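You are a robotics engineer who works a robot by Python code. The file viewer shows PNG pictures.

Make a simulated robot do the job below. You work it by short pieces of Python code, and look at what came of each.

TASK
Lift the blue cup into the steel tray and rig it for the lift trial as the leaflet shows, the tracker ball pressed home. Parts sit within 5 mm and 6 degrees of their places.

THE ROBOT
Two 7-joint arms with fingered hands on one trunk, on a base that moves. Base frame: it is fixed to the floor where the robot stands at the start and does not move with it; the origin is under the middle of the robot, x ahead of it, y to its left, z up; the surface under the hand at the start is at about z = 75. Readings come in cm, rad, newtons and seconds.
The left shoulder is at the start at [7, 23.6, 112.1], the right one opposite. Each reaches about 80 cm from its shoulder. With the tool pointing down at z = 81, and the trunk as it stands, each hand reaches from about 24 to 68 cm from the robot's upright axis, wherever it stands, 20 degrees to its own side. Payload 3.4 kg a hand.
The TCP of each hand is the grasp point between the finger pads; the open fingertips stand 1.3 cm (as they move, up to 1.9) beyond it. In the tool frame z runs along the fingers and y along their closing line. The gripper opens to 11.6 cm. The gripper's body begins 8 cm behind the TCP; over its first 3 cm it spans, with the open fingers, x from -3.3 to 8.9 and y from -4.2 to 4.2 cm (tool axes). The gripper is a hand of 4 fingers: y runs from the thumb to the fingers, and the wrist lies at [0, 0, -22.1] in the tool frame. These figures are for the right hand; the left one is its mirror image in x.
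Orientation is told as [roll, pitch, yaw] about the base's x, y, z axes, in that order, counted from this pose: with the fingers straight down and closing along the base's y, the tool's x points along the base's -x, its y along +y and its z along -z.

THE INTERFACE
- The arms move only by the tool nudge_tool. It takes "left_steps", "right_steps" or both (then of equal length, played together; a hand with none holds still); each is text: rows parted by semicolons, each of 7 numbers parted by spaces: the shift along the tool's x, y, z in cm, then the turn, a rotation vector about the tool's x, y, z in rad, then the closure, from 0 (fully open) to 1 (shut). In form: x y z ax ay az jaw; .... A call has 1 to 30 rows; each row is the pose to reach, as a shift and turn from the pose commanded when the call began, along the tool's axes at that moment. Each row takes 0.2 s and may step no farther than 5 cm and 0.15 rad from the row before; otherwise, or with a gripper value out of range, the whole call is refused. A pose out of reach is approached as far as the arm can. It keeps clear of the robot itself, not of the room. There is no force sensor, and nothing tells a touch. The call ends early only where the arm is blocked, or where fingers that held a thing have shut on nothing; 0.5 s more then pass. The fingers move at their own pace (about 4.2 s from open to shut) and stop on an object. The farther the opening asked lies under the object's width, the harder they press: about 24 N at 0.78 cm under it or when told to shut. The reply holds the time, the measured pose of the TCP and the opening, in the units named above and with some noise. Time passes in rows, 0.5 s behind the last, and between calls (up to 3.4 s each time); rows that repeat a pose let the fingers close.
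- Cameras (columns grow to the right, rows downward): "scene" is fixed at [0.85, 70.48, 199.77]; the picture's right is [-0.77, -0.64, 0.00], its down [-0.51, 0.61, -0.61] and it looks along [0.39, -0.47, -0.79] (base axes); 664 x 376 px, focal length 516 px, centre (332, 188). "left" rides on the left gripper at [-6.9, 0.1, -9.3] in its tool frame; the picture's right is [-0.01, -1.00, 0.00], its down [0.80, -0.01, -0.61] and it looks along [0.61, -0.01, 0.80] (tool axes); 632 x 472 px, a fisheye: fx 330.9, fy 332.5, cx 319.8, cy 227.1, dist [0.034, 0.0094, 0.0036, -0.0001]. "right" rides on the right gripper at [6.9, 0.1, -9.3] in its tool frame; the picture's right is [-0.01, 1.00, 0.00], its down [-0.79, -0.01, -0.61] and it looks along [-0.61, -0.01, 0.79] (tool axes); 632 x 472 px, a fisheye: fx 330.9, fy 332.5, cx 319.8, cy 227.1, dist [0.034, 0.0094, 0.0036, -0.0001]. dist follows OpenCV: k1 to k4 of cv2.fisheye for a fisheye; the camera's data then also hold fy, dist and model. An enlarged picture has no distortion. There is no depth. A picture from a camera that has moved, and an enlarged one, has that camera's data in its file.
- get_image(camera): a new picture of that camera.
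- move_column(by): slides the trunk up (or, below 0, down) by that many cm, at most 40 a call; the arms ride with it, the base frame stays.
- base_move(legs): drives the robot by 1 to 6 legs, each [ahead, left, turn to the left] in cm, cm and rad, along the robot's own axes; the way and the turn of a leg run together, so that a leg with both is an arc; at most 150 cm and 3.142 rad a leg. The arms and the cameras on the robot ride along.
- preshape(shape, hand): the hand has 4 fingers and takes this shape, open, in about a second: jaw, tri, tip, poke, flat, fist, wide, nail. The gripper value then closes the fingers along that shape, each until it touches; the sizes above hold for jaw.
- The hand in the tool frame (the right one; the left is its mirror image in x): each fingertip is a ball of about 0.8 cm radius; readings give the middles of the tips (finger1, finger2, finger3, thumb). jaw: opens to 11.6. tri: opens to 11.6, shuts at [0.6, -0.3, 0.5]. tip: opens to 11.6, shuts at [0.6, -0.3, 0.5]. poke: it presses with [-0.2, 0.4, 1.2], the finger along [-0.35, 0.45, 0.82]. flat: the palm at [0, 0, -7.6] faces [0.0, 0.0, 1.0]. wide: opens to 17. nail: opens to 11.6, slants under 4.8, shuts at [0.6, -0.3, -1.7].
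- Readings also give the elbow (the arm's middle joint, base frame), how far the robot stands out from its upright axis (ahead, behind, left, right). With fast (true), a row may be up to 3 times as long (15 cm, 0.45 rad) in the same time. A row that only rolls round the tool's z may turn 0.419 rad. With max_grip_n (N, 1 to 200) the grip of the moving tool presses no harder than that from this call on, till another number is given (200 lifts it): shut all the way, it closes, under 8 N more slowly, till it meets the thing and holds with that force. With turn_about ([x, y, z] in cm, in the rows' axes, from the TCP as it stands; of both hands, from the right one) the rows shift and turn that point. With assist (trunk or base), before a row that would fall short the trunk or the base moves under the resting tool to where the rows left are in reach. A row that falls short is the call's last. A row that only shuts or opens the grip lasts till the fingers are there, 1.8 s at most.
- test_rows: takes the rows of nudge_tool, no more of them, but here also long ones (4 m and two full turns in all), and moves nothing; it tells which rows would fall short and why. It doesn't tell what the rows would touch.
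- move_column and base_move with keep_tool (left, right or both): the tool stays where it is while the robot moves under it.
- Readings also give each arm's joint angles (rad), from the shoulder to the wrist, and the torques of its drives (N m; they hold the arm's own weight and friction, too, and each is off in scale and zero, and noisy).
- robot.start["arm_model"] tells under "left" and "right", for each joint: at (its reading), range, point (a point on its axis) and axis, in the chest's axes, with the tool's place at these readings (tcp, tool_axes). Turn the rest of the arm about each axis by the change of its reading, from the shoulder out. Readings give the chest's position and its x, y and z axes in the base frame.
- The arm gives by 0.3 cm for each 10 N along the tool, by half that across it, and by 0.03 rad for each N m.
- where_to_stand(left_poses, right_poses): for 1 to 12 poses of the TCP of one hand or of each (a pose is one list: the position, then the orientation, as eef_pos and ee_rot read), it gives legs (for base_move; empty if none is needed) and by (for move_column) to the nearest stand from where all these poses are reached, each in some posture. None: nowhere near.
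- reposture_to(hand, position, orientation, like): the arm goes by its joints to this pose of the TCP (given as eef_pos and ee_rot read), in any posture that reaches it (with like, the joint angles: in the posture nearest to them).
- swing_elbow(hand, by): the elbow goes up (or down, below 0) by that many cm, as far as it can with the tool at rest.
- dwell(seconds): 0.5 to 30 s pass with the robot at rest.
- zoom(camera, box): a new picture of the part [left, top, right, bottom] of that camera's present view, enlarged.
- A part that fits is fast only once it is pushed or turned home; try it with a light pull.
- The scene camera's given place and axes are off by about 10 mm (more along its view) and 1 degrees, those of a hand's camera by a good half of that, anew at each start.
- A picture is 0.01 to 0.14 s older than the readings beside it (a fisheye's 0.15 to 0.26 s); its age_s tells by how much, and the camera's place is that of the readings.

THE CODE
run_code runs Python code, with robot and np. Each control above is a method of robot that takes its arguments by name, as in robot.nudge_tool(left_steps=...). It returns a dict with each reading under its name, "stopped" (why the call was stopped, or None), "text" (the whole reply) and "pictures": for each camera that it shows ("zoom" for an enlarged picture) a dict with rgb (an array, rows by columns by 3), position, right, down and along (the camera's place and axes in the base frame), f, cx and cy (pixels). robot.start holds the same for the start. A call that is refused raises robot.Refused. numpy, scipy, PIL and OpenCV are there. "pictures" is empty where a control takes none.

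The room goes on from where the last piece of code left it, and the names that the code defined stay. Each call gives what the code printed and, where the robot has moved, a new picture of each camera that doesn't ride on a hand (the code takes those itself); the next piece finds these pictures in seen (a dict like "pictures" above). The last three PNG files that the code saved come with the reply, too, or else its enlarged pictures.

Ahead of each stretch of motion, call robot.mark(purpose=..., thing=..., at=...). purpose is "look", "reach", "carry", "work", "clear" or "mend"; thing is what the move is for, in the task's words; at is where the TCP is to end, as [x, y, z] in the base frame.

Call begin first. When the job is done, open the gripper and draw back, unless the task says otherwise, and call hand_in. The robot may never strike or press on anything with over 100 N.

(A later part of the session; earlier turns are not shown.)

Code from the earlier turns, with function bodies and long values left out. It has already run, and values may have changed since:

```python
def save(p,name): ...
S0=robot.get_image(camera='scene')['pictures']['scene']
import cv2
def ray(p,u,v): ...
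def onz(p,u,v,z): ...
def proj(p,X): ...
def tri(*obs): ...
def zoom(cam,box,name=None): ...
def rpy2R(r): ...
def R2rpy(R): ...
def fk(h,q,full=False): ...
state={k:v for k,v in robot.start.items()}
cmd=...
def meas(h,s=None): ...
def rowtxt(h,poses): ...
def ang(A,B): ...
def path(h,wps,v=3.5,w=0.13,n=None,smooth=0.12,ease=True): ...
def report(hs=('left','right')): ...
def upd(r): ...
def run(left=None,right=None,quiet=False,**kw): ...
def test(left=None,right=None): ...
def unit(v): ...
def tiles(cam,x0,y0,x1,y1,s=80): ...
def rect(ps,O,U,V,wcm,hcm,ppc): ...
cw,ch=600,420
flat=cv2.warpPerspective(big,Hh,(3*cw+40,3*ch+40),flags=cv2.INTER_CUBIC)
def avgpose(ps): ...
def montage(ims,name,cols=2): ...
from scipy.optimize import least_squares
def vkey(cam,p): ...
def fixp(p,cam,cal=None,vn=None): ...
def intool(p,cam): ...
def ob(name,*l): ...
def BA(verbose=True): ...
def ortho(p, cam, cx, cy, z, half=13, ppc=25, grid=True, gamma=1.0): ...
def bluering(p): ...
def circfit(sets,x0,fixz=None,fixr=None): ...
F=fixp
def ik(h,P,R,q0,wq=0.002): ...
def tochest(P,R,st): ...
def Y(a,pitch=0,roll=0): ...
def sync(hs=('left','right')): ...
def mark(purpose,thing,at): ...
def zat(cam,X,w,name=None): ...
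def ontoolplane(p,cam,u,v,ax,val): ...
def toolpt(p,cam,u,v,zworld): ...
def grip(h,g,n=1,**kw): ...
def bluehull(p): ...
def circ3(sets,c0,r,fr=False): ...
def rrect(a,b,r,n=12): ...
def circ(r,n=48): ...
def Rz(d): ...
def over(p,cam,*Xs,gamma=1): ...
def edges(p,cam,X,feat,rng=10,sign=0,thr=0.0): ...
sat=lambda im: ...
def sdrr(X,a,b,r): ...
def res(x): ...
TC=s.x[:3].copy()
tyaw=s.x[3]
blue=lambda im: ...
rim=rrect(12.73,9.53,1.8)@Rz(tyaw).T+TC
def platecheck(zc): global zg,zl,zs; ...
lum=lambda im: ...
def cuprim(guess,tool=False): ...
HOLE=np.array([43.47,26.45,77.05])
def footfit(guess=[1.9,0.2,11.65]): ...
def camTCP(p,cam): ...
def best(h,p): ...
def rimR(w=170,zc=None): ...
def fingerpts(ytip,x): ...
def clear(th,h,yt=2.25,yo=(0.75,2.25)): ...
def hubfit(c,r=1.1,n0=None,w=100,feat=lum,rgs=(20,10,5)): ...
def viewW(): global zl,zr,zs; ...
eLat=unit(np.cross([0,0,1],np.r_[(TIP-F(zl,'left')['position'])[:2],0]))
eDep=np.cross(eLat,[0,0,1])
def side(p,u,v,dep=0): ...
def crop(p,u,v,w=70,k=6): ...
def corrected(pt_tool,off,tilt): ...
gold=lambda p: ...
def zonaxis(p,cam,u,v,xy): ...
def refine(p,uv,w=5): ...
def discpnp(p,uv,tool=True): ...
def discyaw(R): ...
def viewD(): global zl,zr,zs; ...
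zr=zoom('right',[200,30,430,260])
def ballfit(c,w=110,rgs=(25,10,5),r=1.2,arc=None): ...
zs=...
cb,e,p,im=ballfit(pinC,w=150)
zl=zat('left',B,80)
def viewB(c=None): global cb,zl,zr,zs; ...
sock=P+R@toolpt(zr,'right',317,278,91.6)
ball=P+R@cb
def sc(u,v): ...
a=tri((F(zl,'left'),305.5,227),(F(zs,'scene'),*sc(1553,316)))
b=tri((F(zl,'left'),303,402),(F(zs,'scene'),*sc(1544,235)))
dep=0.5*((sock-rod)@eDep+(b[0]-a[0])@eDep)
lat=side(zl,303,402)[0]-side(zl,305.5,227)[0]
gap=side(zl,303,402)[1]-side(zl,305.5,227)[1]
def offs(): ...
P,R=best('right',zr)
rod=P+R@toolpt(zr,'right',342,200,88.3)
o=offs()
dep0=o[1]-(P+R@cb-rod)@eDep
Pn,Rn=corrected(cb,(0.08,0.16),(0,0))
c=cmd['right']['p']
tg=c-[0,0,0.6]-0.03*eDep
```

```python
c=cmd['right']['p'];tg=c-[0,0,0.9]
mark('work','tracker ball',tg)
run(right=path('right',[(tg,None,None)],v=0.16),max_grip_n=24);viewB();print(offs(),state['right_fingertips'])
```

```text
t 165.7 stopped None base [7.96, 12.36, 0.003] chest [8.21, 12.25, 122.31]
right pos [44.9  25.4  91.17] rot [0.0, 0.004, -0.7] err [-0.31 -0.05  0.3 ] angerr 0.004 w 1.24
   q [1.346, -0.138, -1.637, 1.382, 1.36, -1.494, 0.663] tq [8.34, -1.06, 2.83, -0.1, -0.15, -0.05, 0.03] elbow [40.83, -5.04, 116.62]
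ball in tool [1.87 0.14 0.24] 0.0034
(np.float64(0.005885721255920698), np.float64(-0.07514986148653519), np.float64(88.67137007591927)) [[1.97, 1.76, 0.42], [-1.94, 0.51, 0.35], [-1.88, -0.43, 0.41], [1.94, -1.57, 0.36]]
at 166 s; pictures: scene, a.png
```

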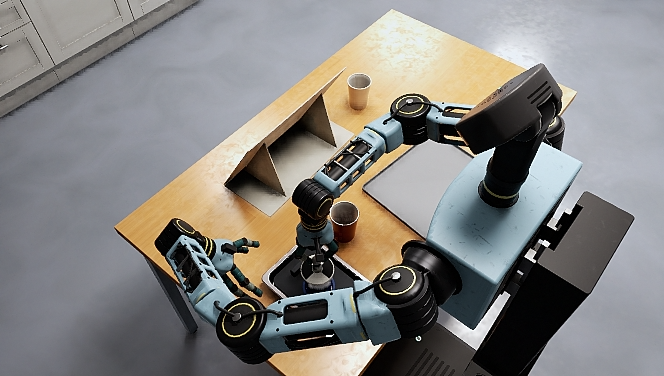

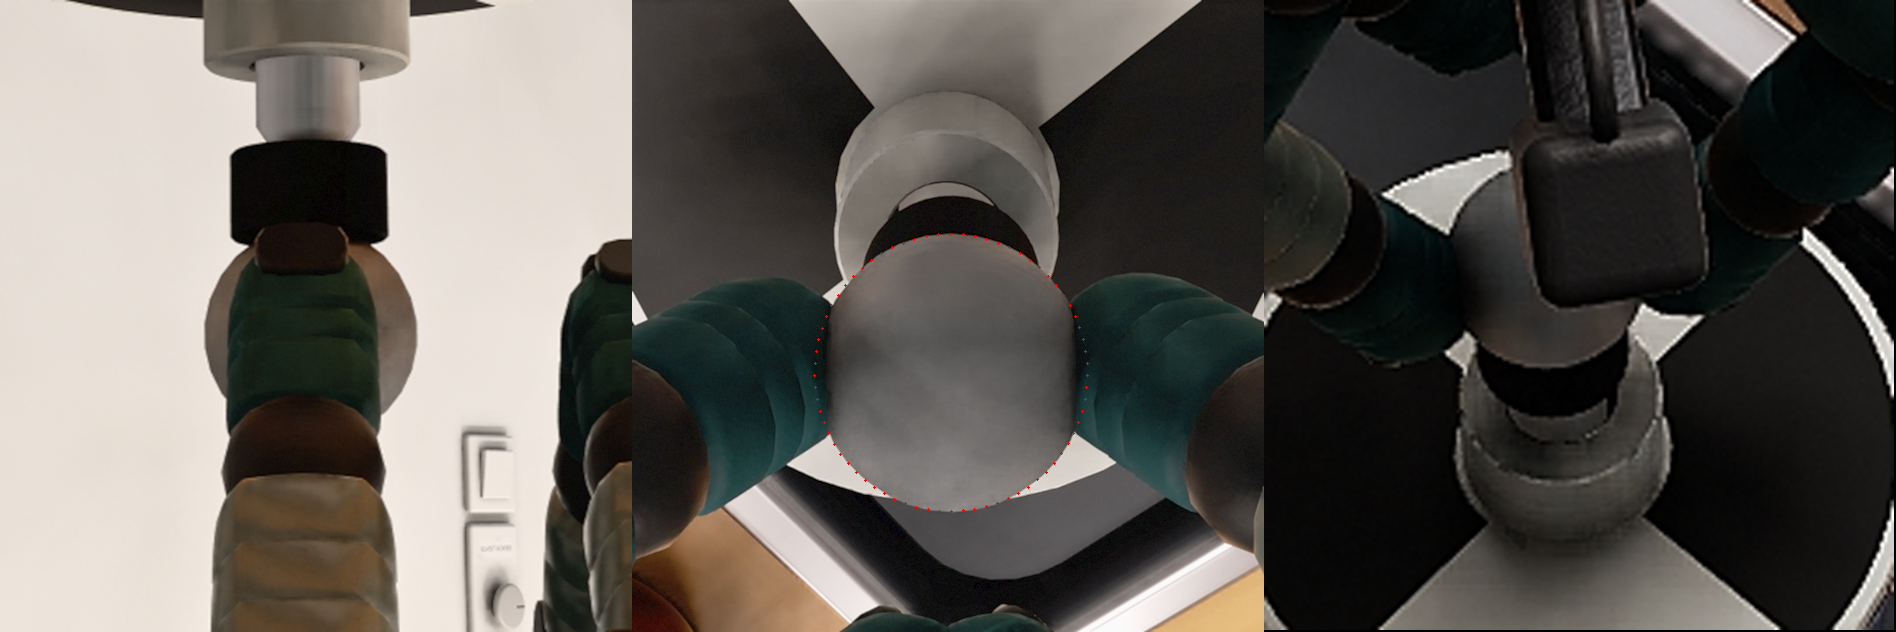

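```python
def gapL():
    p=zoom('left',[283,222,363,302]);g=p['rgb'].astype(float).mean(2);return p
pa=gapL()
c=cmd['right']['p'];tg=c-[0,0,0.35];ZP=c[2]
mark('work','tracker ball',tg)
run(right=path('right',[(tg,None,None)],v=0.17));viewB();print(state['right_fingertips'])
pb_=gapL();montage([pa,pb_],'b.png')
```

```text
t 166.7 stopped None base [7.97, 12.36, 0.003] chest [8.26, 12.13, 122.28]
right pos [44.91 25.44 90.95] rot [0.001, 0.008, -0.697] err [-0.3  -0.01  0.43] angerr 0.008 w 1.26
   q [1.344, -0.14, -1.637, 1.379, 1.361, -1.491, 0.66] tq [5.41, 0.03, 0.1, 0.51, -0.09, 0.01, -0.06] elbow [40.5, -4.87, 115.97]
ball in tool [1.86 0.13 0.19] 0.0039
[[1.91, 1.79, 0.41], [-1.94, 0.51, 0.35], [-1.88, -0.43, 0.41], [1.94, -1.57, 0.36]]
at 167 s; pictures: scene, a.png, b.png
```

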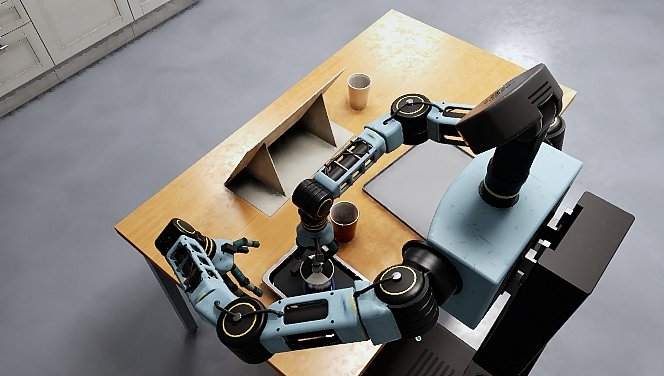

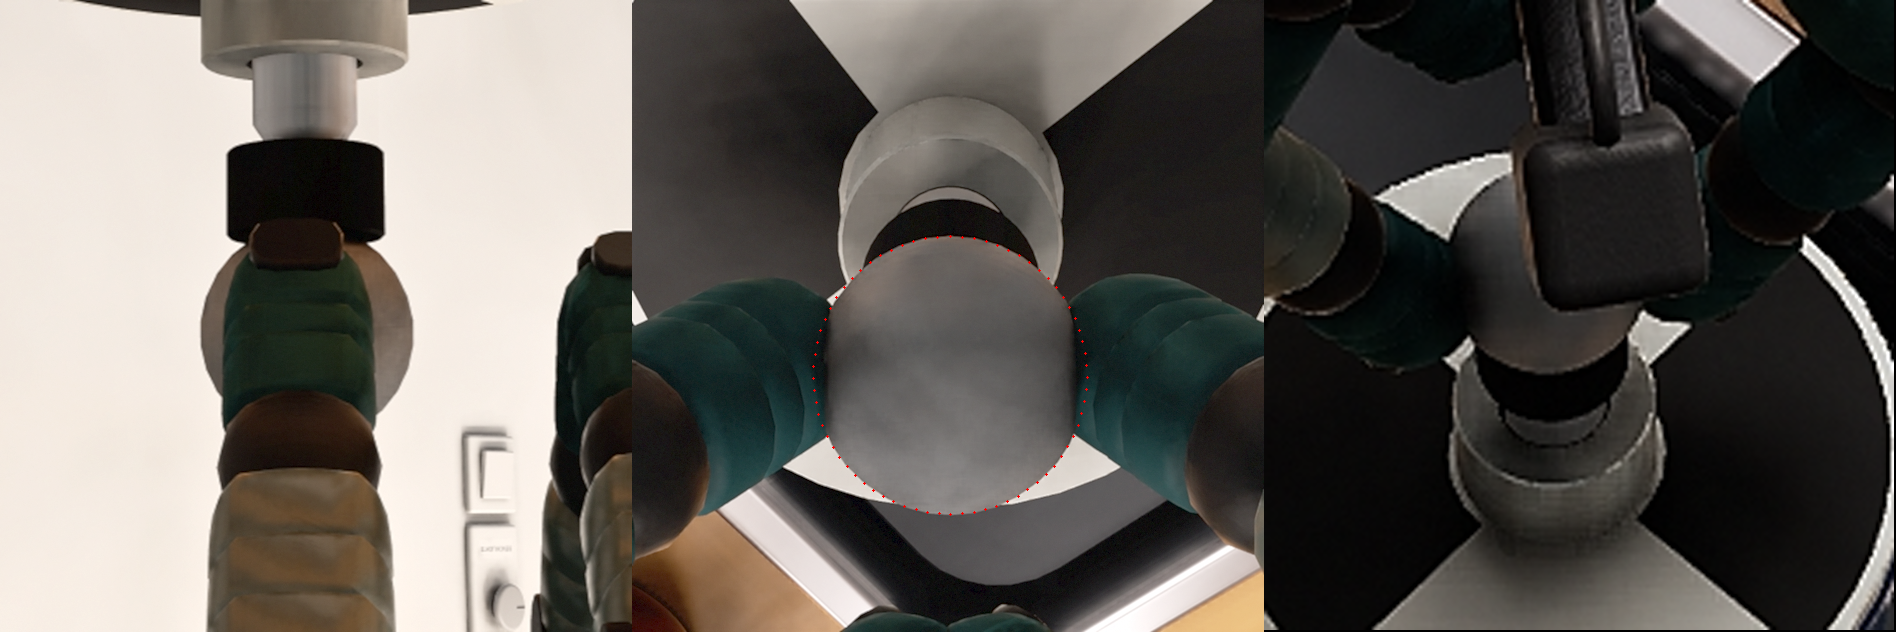

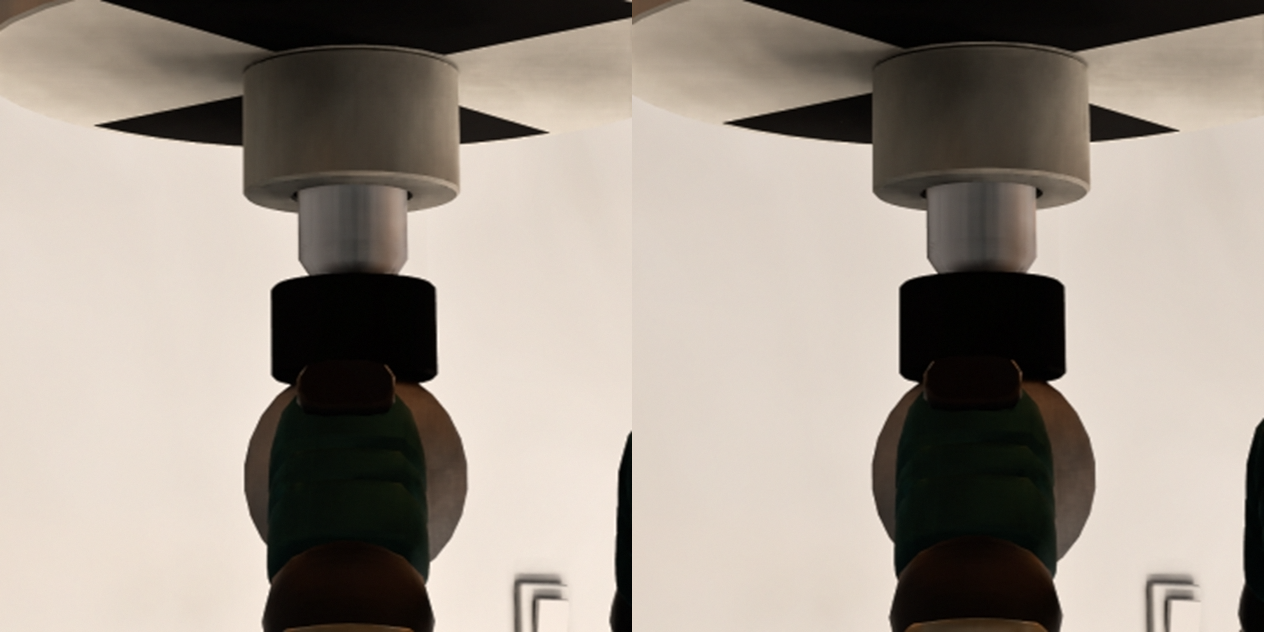

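```python
c=cmd['right']['p'];tg=np.r_[c[:2],ZP+0.68]
mark('work','tracker ball',tg)
run(right=path('right',[(tg,None,None)],v=0.22));viewB();print(state['right_fingertips'])
pc=gapL();montage([pb_,pc],'b.png')
```

```text
t 168.3 stopped None base [7.96, 12.36, 0.003] chest [8.39, 12.25, 122.23]
right pos [44.95 25.24 91.42] rot [-0.006, -0.003, -0.698] err [-0.26 -0.21 -0.13] angerr 0.007 w 1.24
   q [1.351, -0.141, -1.634, 1.388, 1.36, -1.506, 0.67] tq [11.24, -1.4, 7.03, 1.33, 0.11, 0.01, 0.06] elbow [40.9, -5.01, 116.37]
ball in tool [1.87 0.13 0.3 ] 0.0024
[[1.91, 1.79, 0.41], [-1.94, 0.51, 0.35], [-1.88, -0.43, 0.41], [1.94, -1.57, 0.36]]
at 168 s; pictures: scene, a.png, b.png
```

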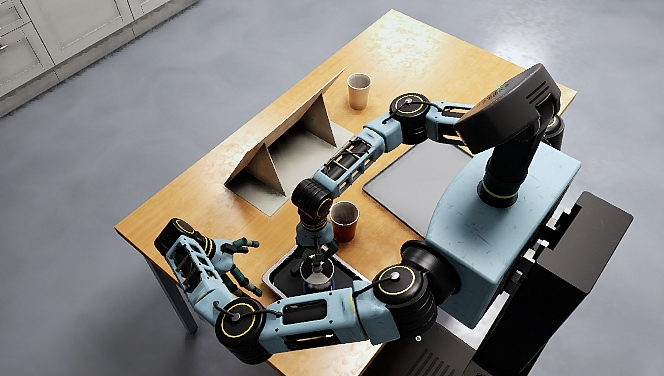

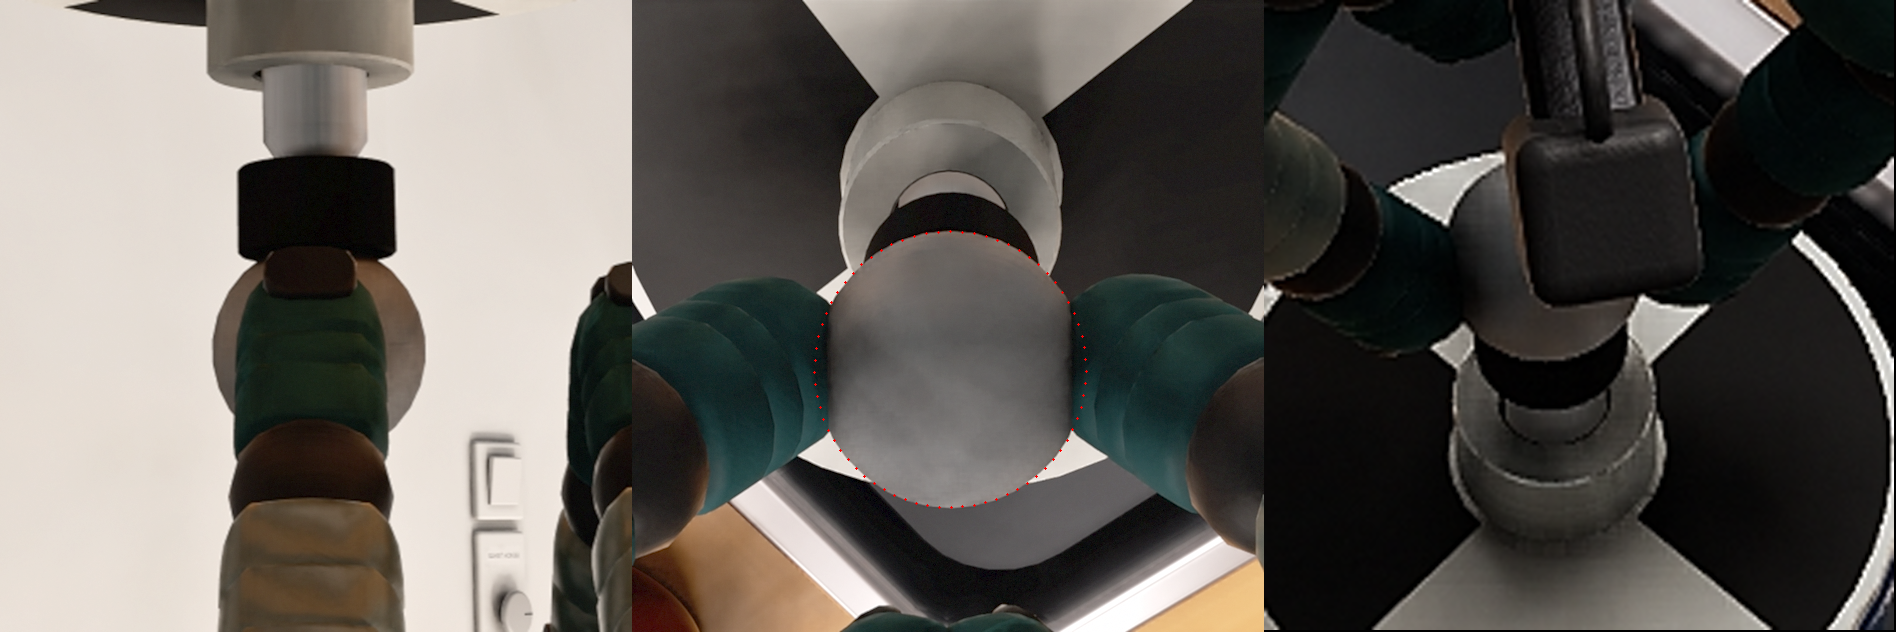

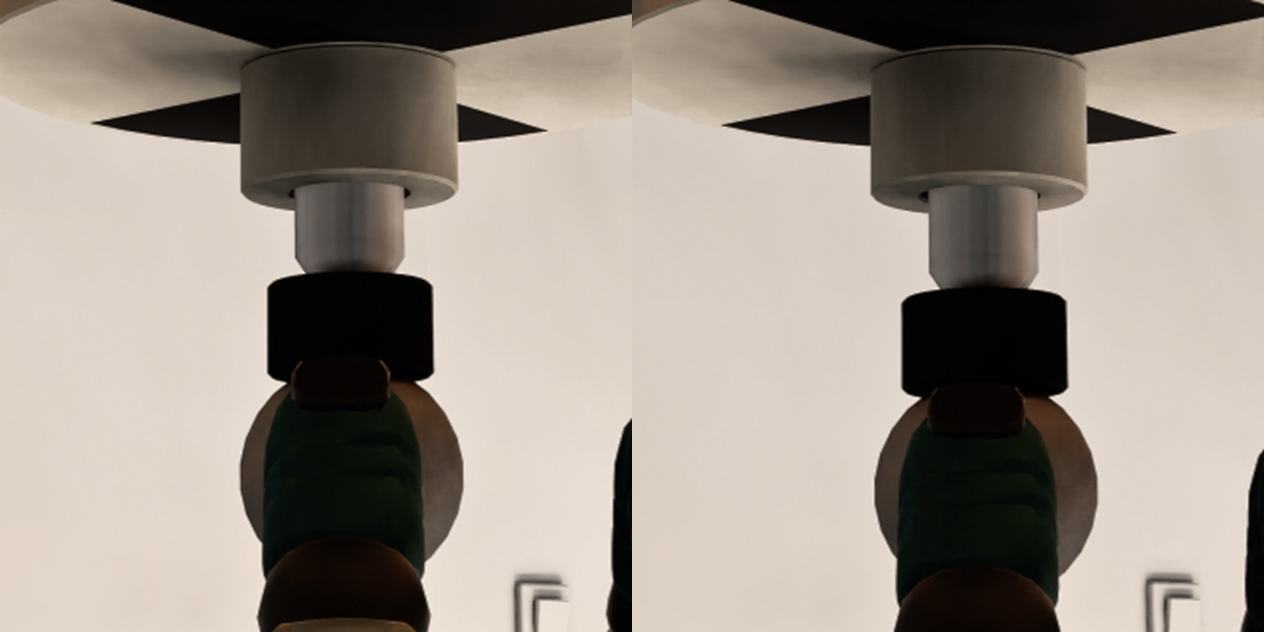

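```python
c=cmd['right']['p'];tg=c-[0,0,0.42]
mark('work','tracker ball',tg)
run(right=path('right',[(tg,None,None)],v=0.2))
endR=np.array([42,8,101.]);mark('clear','tracker ball',endR)
grip('right',0.62,1,quiet=True)
pr=path('right',[(tg+[0,0,6.5],None,0.5,1.8),(endR,None,0.0)],v=2.5,smooth=.25)
pl=path('left',[(cmd['left']['p']+[3,4,4],None,None)],n=len(pr))
t=test(left=pl,right=pr)
if 'every row' in t['text']: run(left=pl,right=pr)
zl=zat('left',[43.5,26.5,84],220);zs=zat('scene',[43.5,26.5,82],150);pR=robot.get_image(camera='right')['pictures']['right'];zl2_=zat('left',[43.5,26.5,88.5],90)
montage([zl['rgb'][::-1,::-1],zl2_['rgb'][::-1,::-1],over(zs,'scene',rim,circ(4.23)+HOLE),pR],'a.png')
```

```text
t 169.5 stopped None base [7.96, 12.36, 0.003] chest [8.42, 12.24, 122.35]
right pos [44.86 25.24 91.13] rot [-0.006, -0.001, -0.698] err [-0.35 -0.21  0.  ] angerr 0.006 w 1.24
   q [1.346, -0.14, -1.635, 1.384, 1.358, -1.501, 0.667] tq [9.26, -1.56, 5.17, 0.58, -0.12, 0.1, -0.01] elbow [40.88, -4.97, 115.99]
every row is in reach
left fingertips at the last pose, as now bent (base frame): [[53.0, 47.6, 92.3], [51.0, 45.3, 94.7], [60.9, 36.5, 94.7], [62.9, 38.8, 92.4]]
right fingertips at the last pose, as now bent (base frame): [[42.3, 11.5, 100.6], [45.1, 8.9, 100.6], [41.4, 4.4, 100.6], [38.3, 6.7, 100.6]]
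t 174.3 stopped None base [7.97, 12.36, 0.003] chest [8.39, 12.22, 122.48]
left pos [57.11 42.2  93.99] rot [0.003, 0.664, 0.84] err [-0.07 -0.14 -0.01] angerr 0.003 w 11.42
   q [1.248, 0.761, -1.332, 0.88, 1.92, -1.824, 2.545] tq [12.66, 2.69, 4.84, 0.86, 0.5, -0.23, 0.03] elbow [35.81, 52.39, 116.2]
right pos [ 41.86   7.97 101.03] rot [-0.005, 0.0, -0.697] err [-0.14 -0.03  0.03] angerr 0.005 w 11.51
   q [1.449, 0.51, -1.44, 2.138, 1.518, -1.689, 0.747] tq [9.43, -0.29, 5.67, 0.16, 0.06, 0.0, -0.01] elbow [40.21, -22.44, 119.68]
at 174 s; pictures: scene, a.png
```

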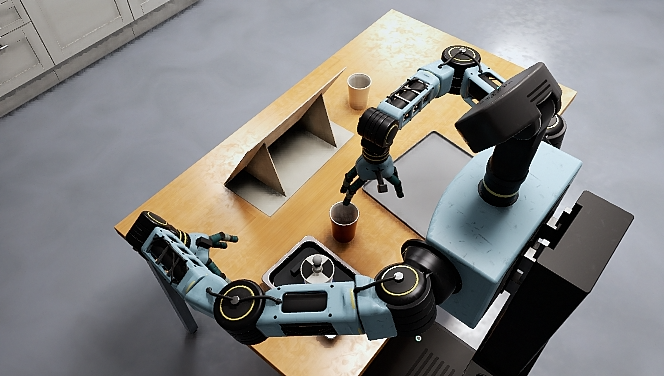

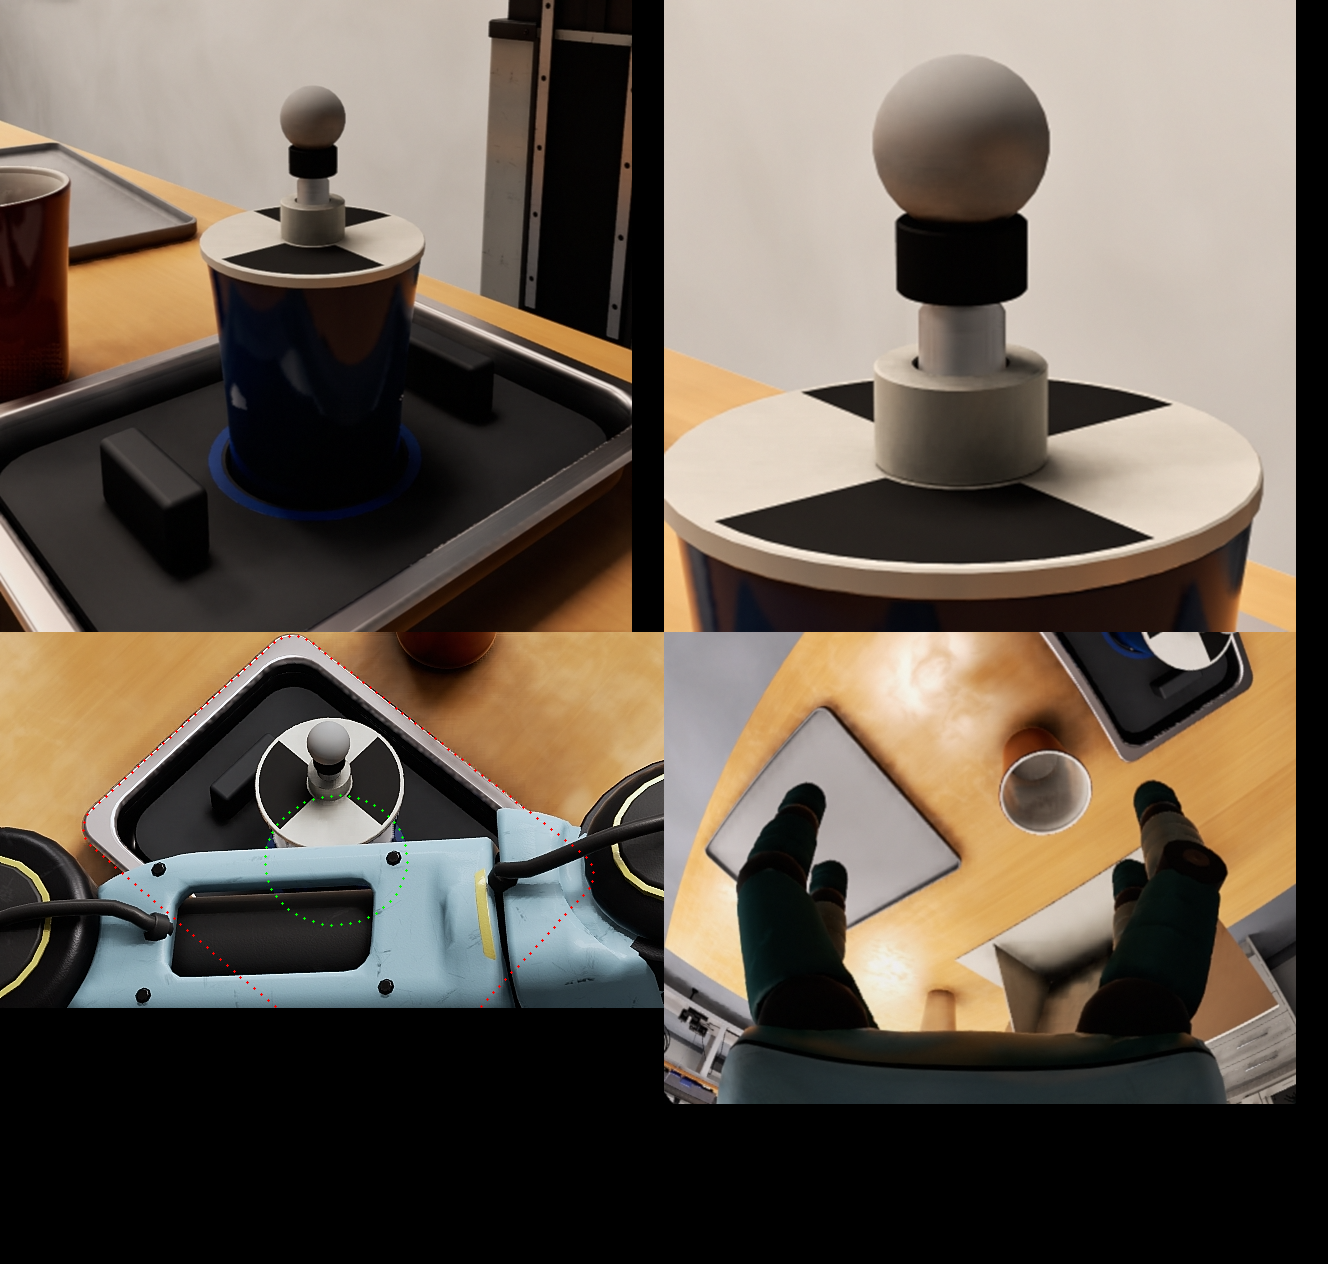

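```python
S=F(zs,'scene');cs=[onz(S,u,v-632,86.4) for u,v in((275,826),(386,821),(381,729),(273,734))]
for a,b in((0,2),(3,1)): d=cs[a]-cs[b];print('disc line',np.degrees(np.arctan2(d[1],d[0])))
print('tray',TC,tyaw,'disc centre',np.mean(cs,0))
print('ball',tri((S,328.5,742-632),(F(zl2_,'left'),631-(961-664),631-139)))
x,e=circ3([(F(zl,'left'),edges(zl,'left',(circ(4.23,72)+HOLE)[np.r_[66:72,0:26]],blue,6,-1,1.5))],HOLE,4.23);print('plate ring',x[:3],np.degrees(x[3:5]))
S1=robot.get_image(camera='scene')['pictures']['scene']
montage([S0,S1,np.rot90(ortho(zs,'scene',43.5,26.5,86.4,9,20,grid=False),-1),flat[2*ch+60:3*ch+16,2*cw+60:3*cw]],'a.png')
```

```text
disc line 86.50045825446132
disc line -0.4294524419837153
tray [43.49 26.35 78.12] -1.773589386788833 disc centre [43.86 26.29 86.4 ]
ball (array([43.64, 26.41, 90.92]), [0.08, 0.08])
plate ring [43.42 26.12 76.94] [-1.49 -0.98]
at 174 s; pictures: a.png
```

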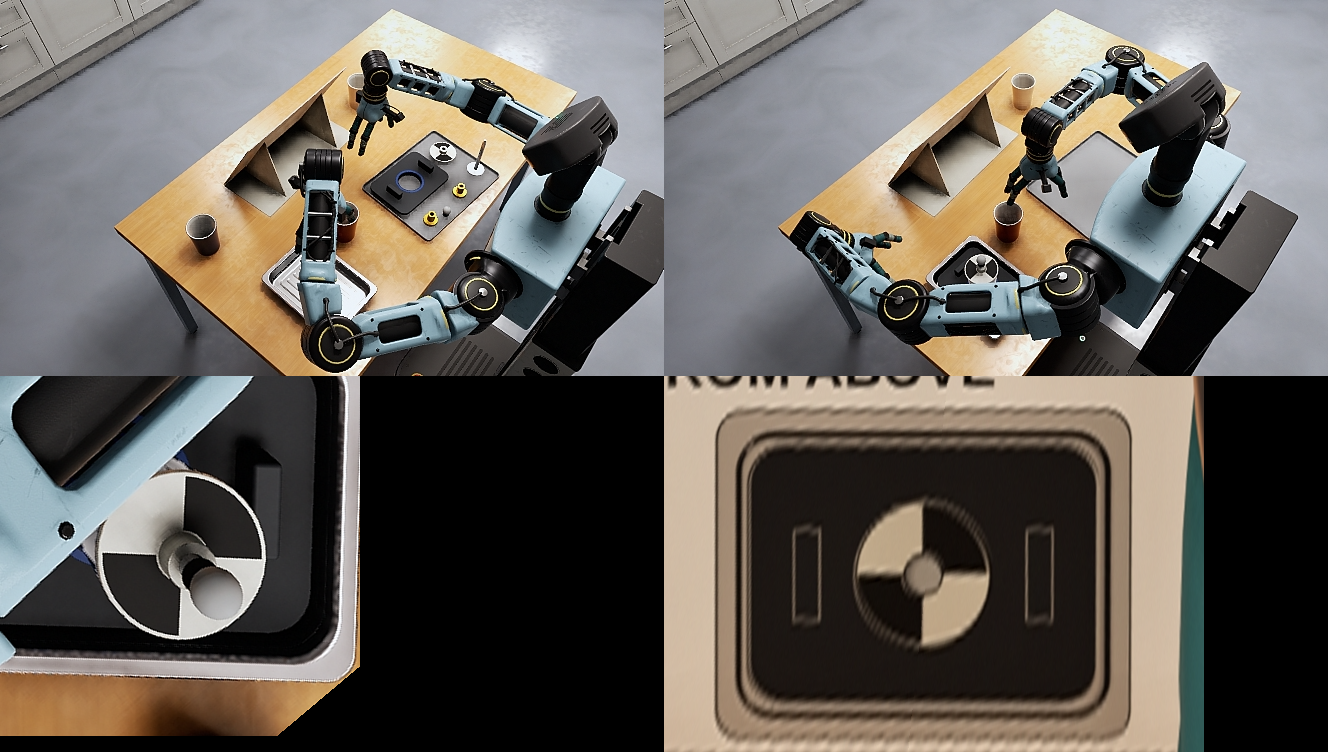

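Request:
hand_in()

```text
Handed in.
```

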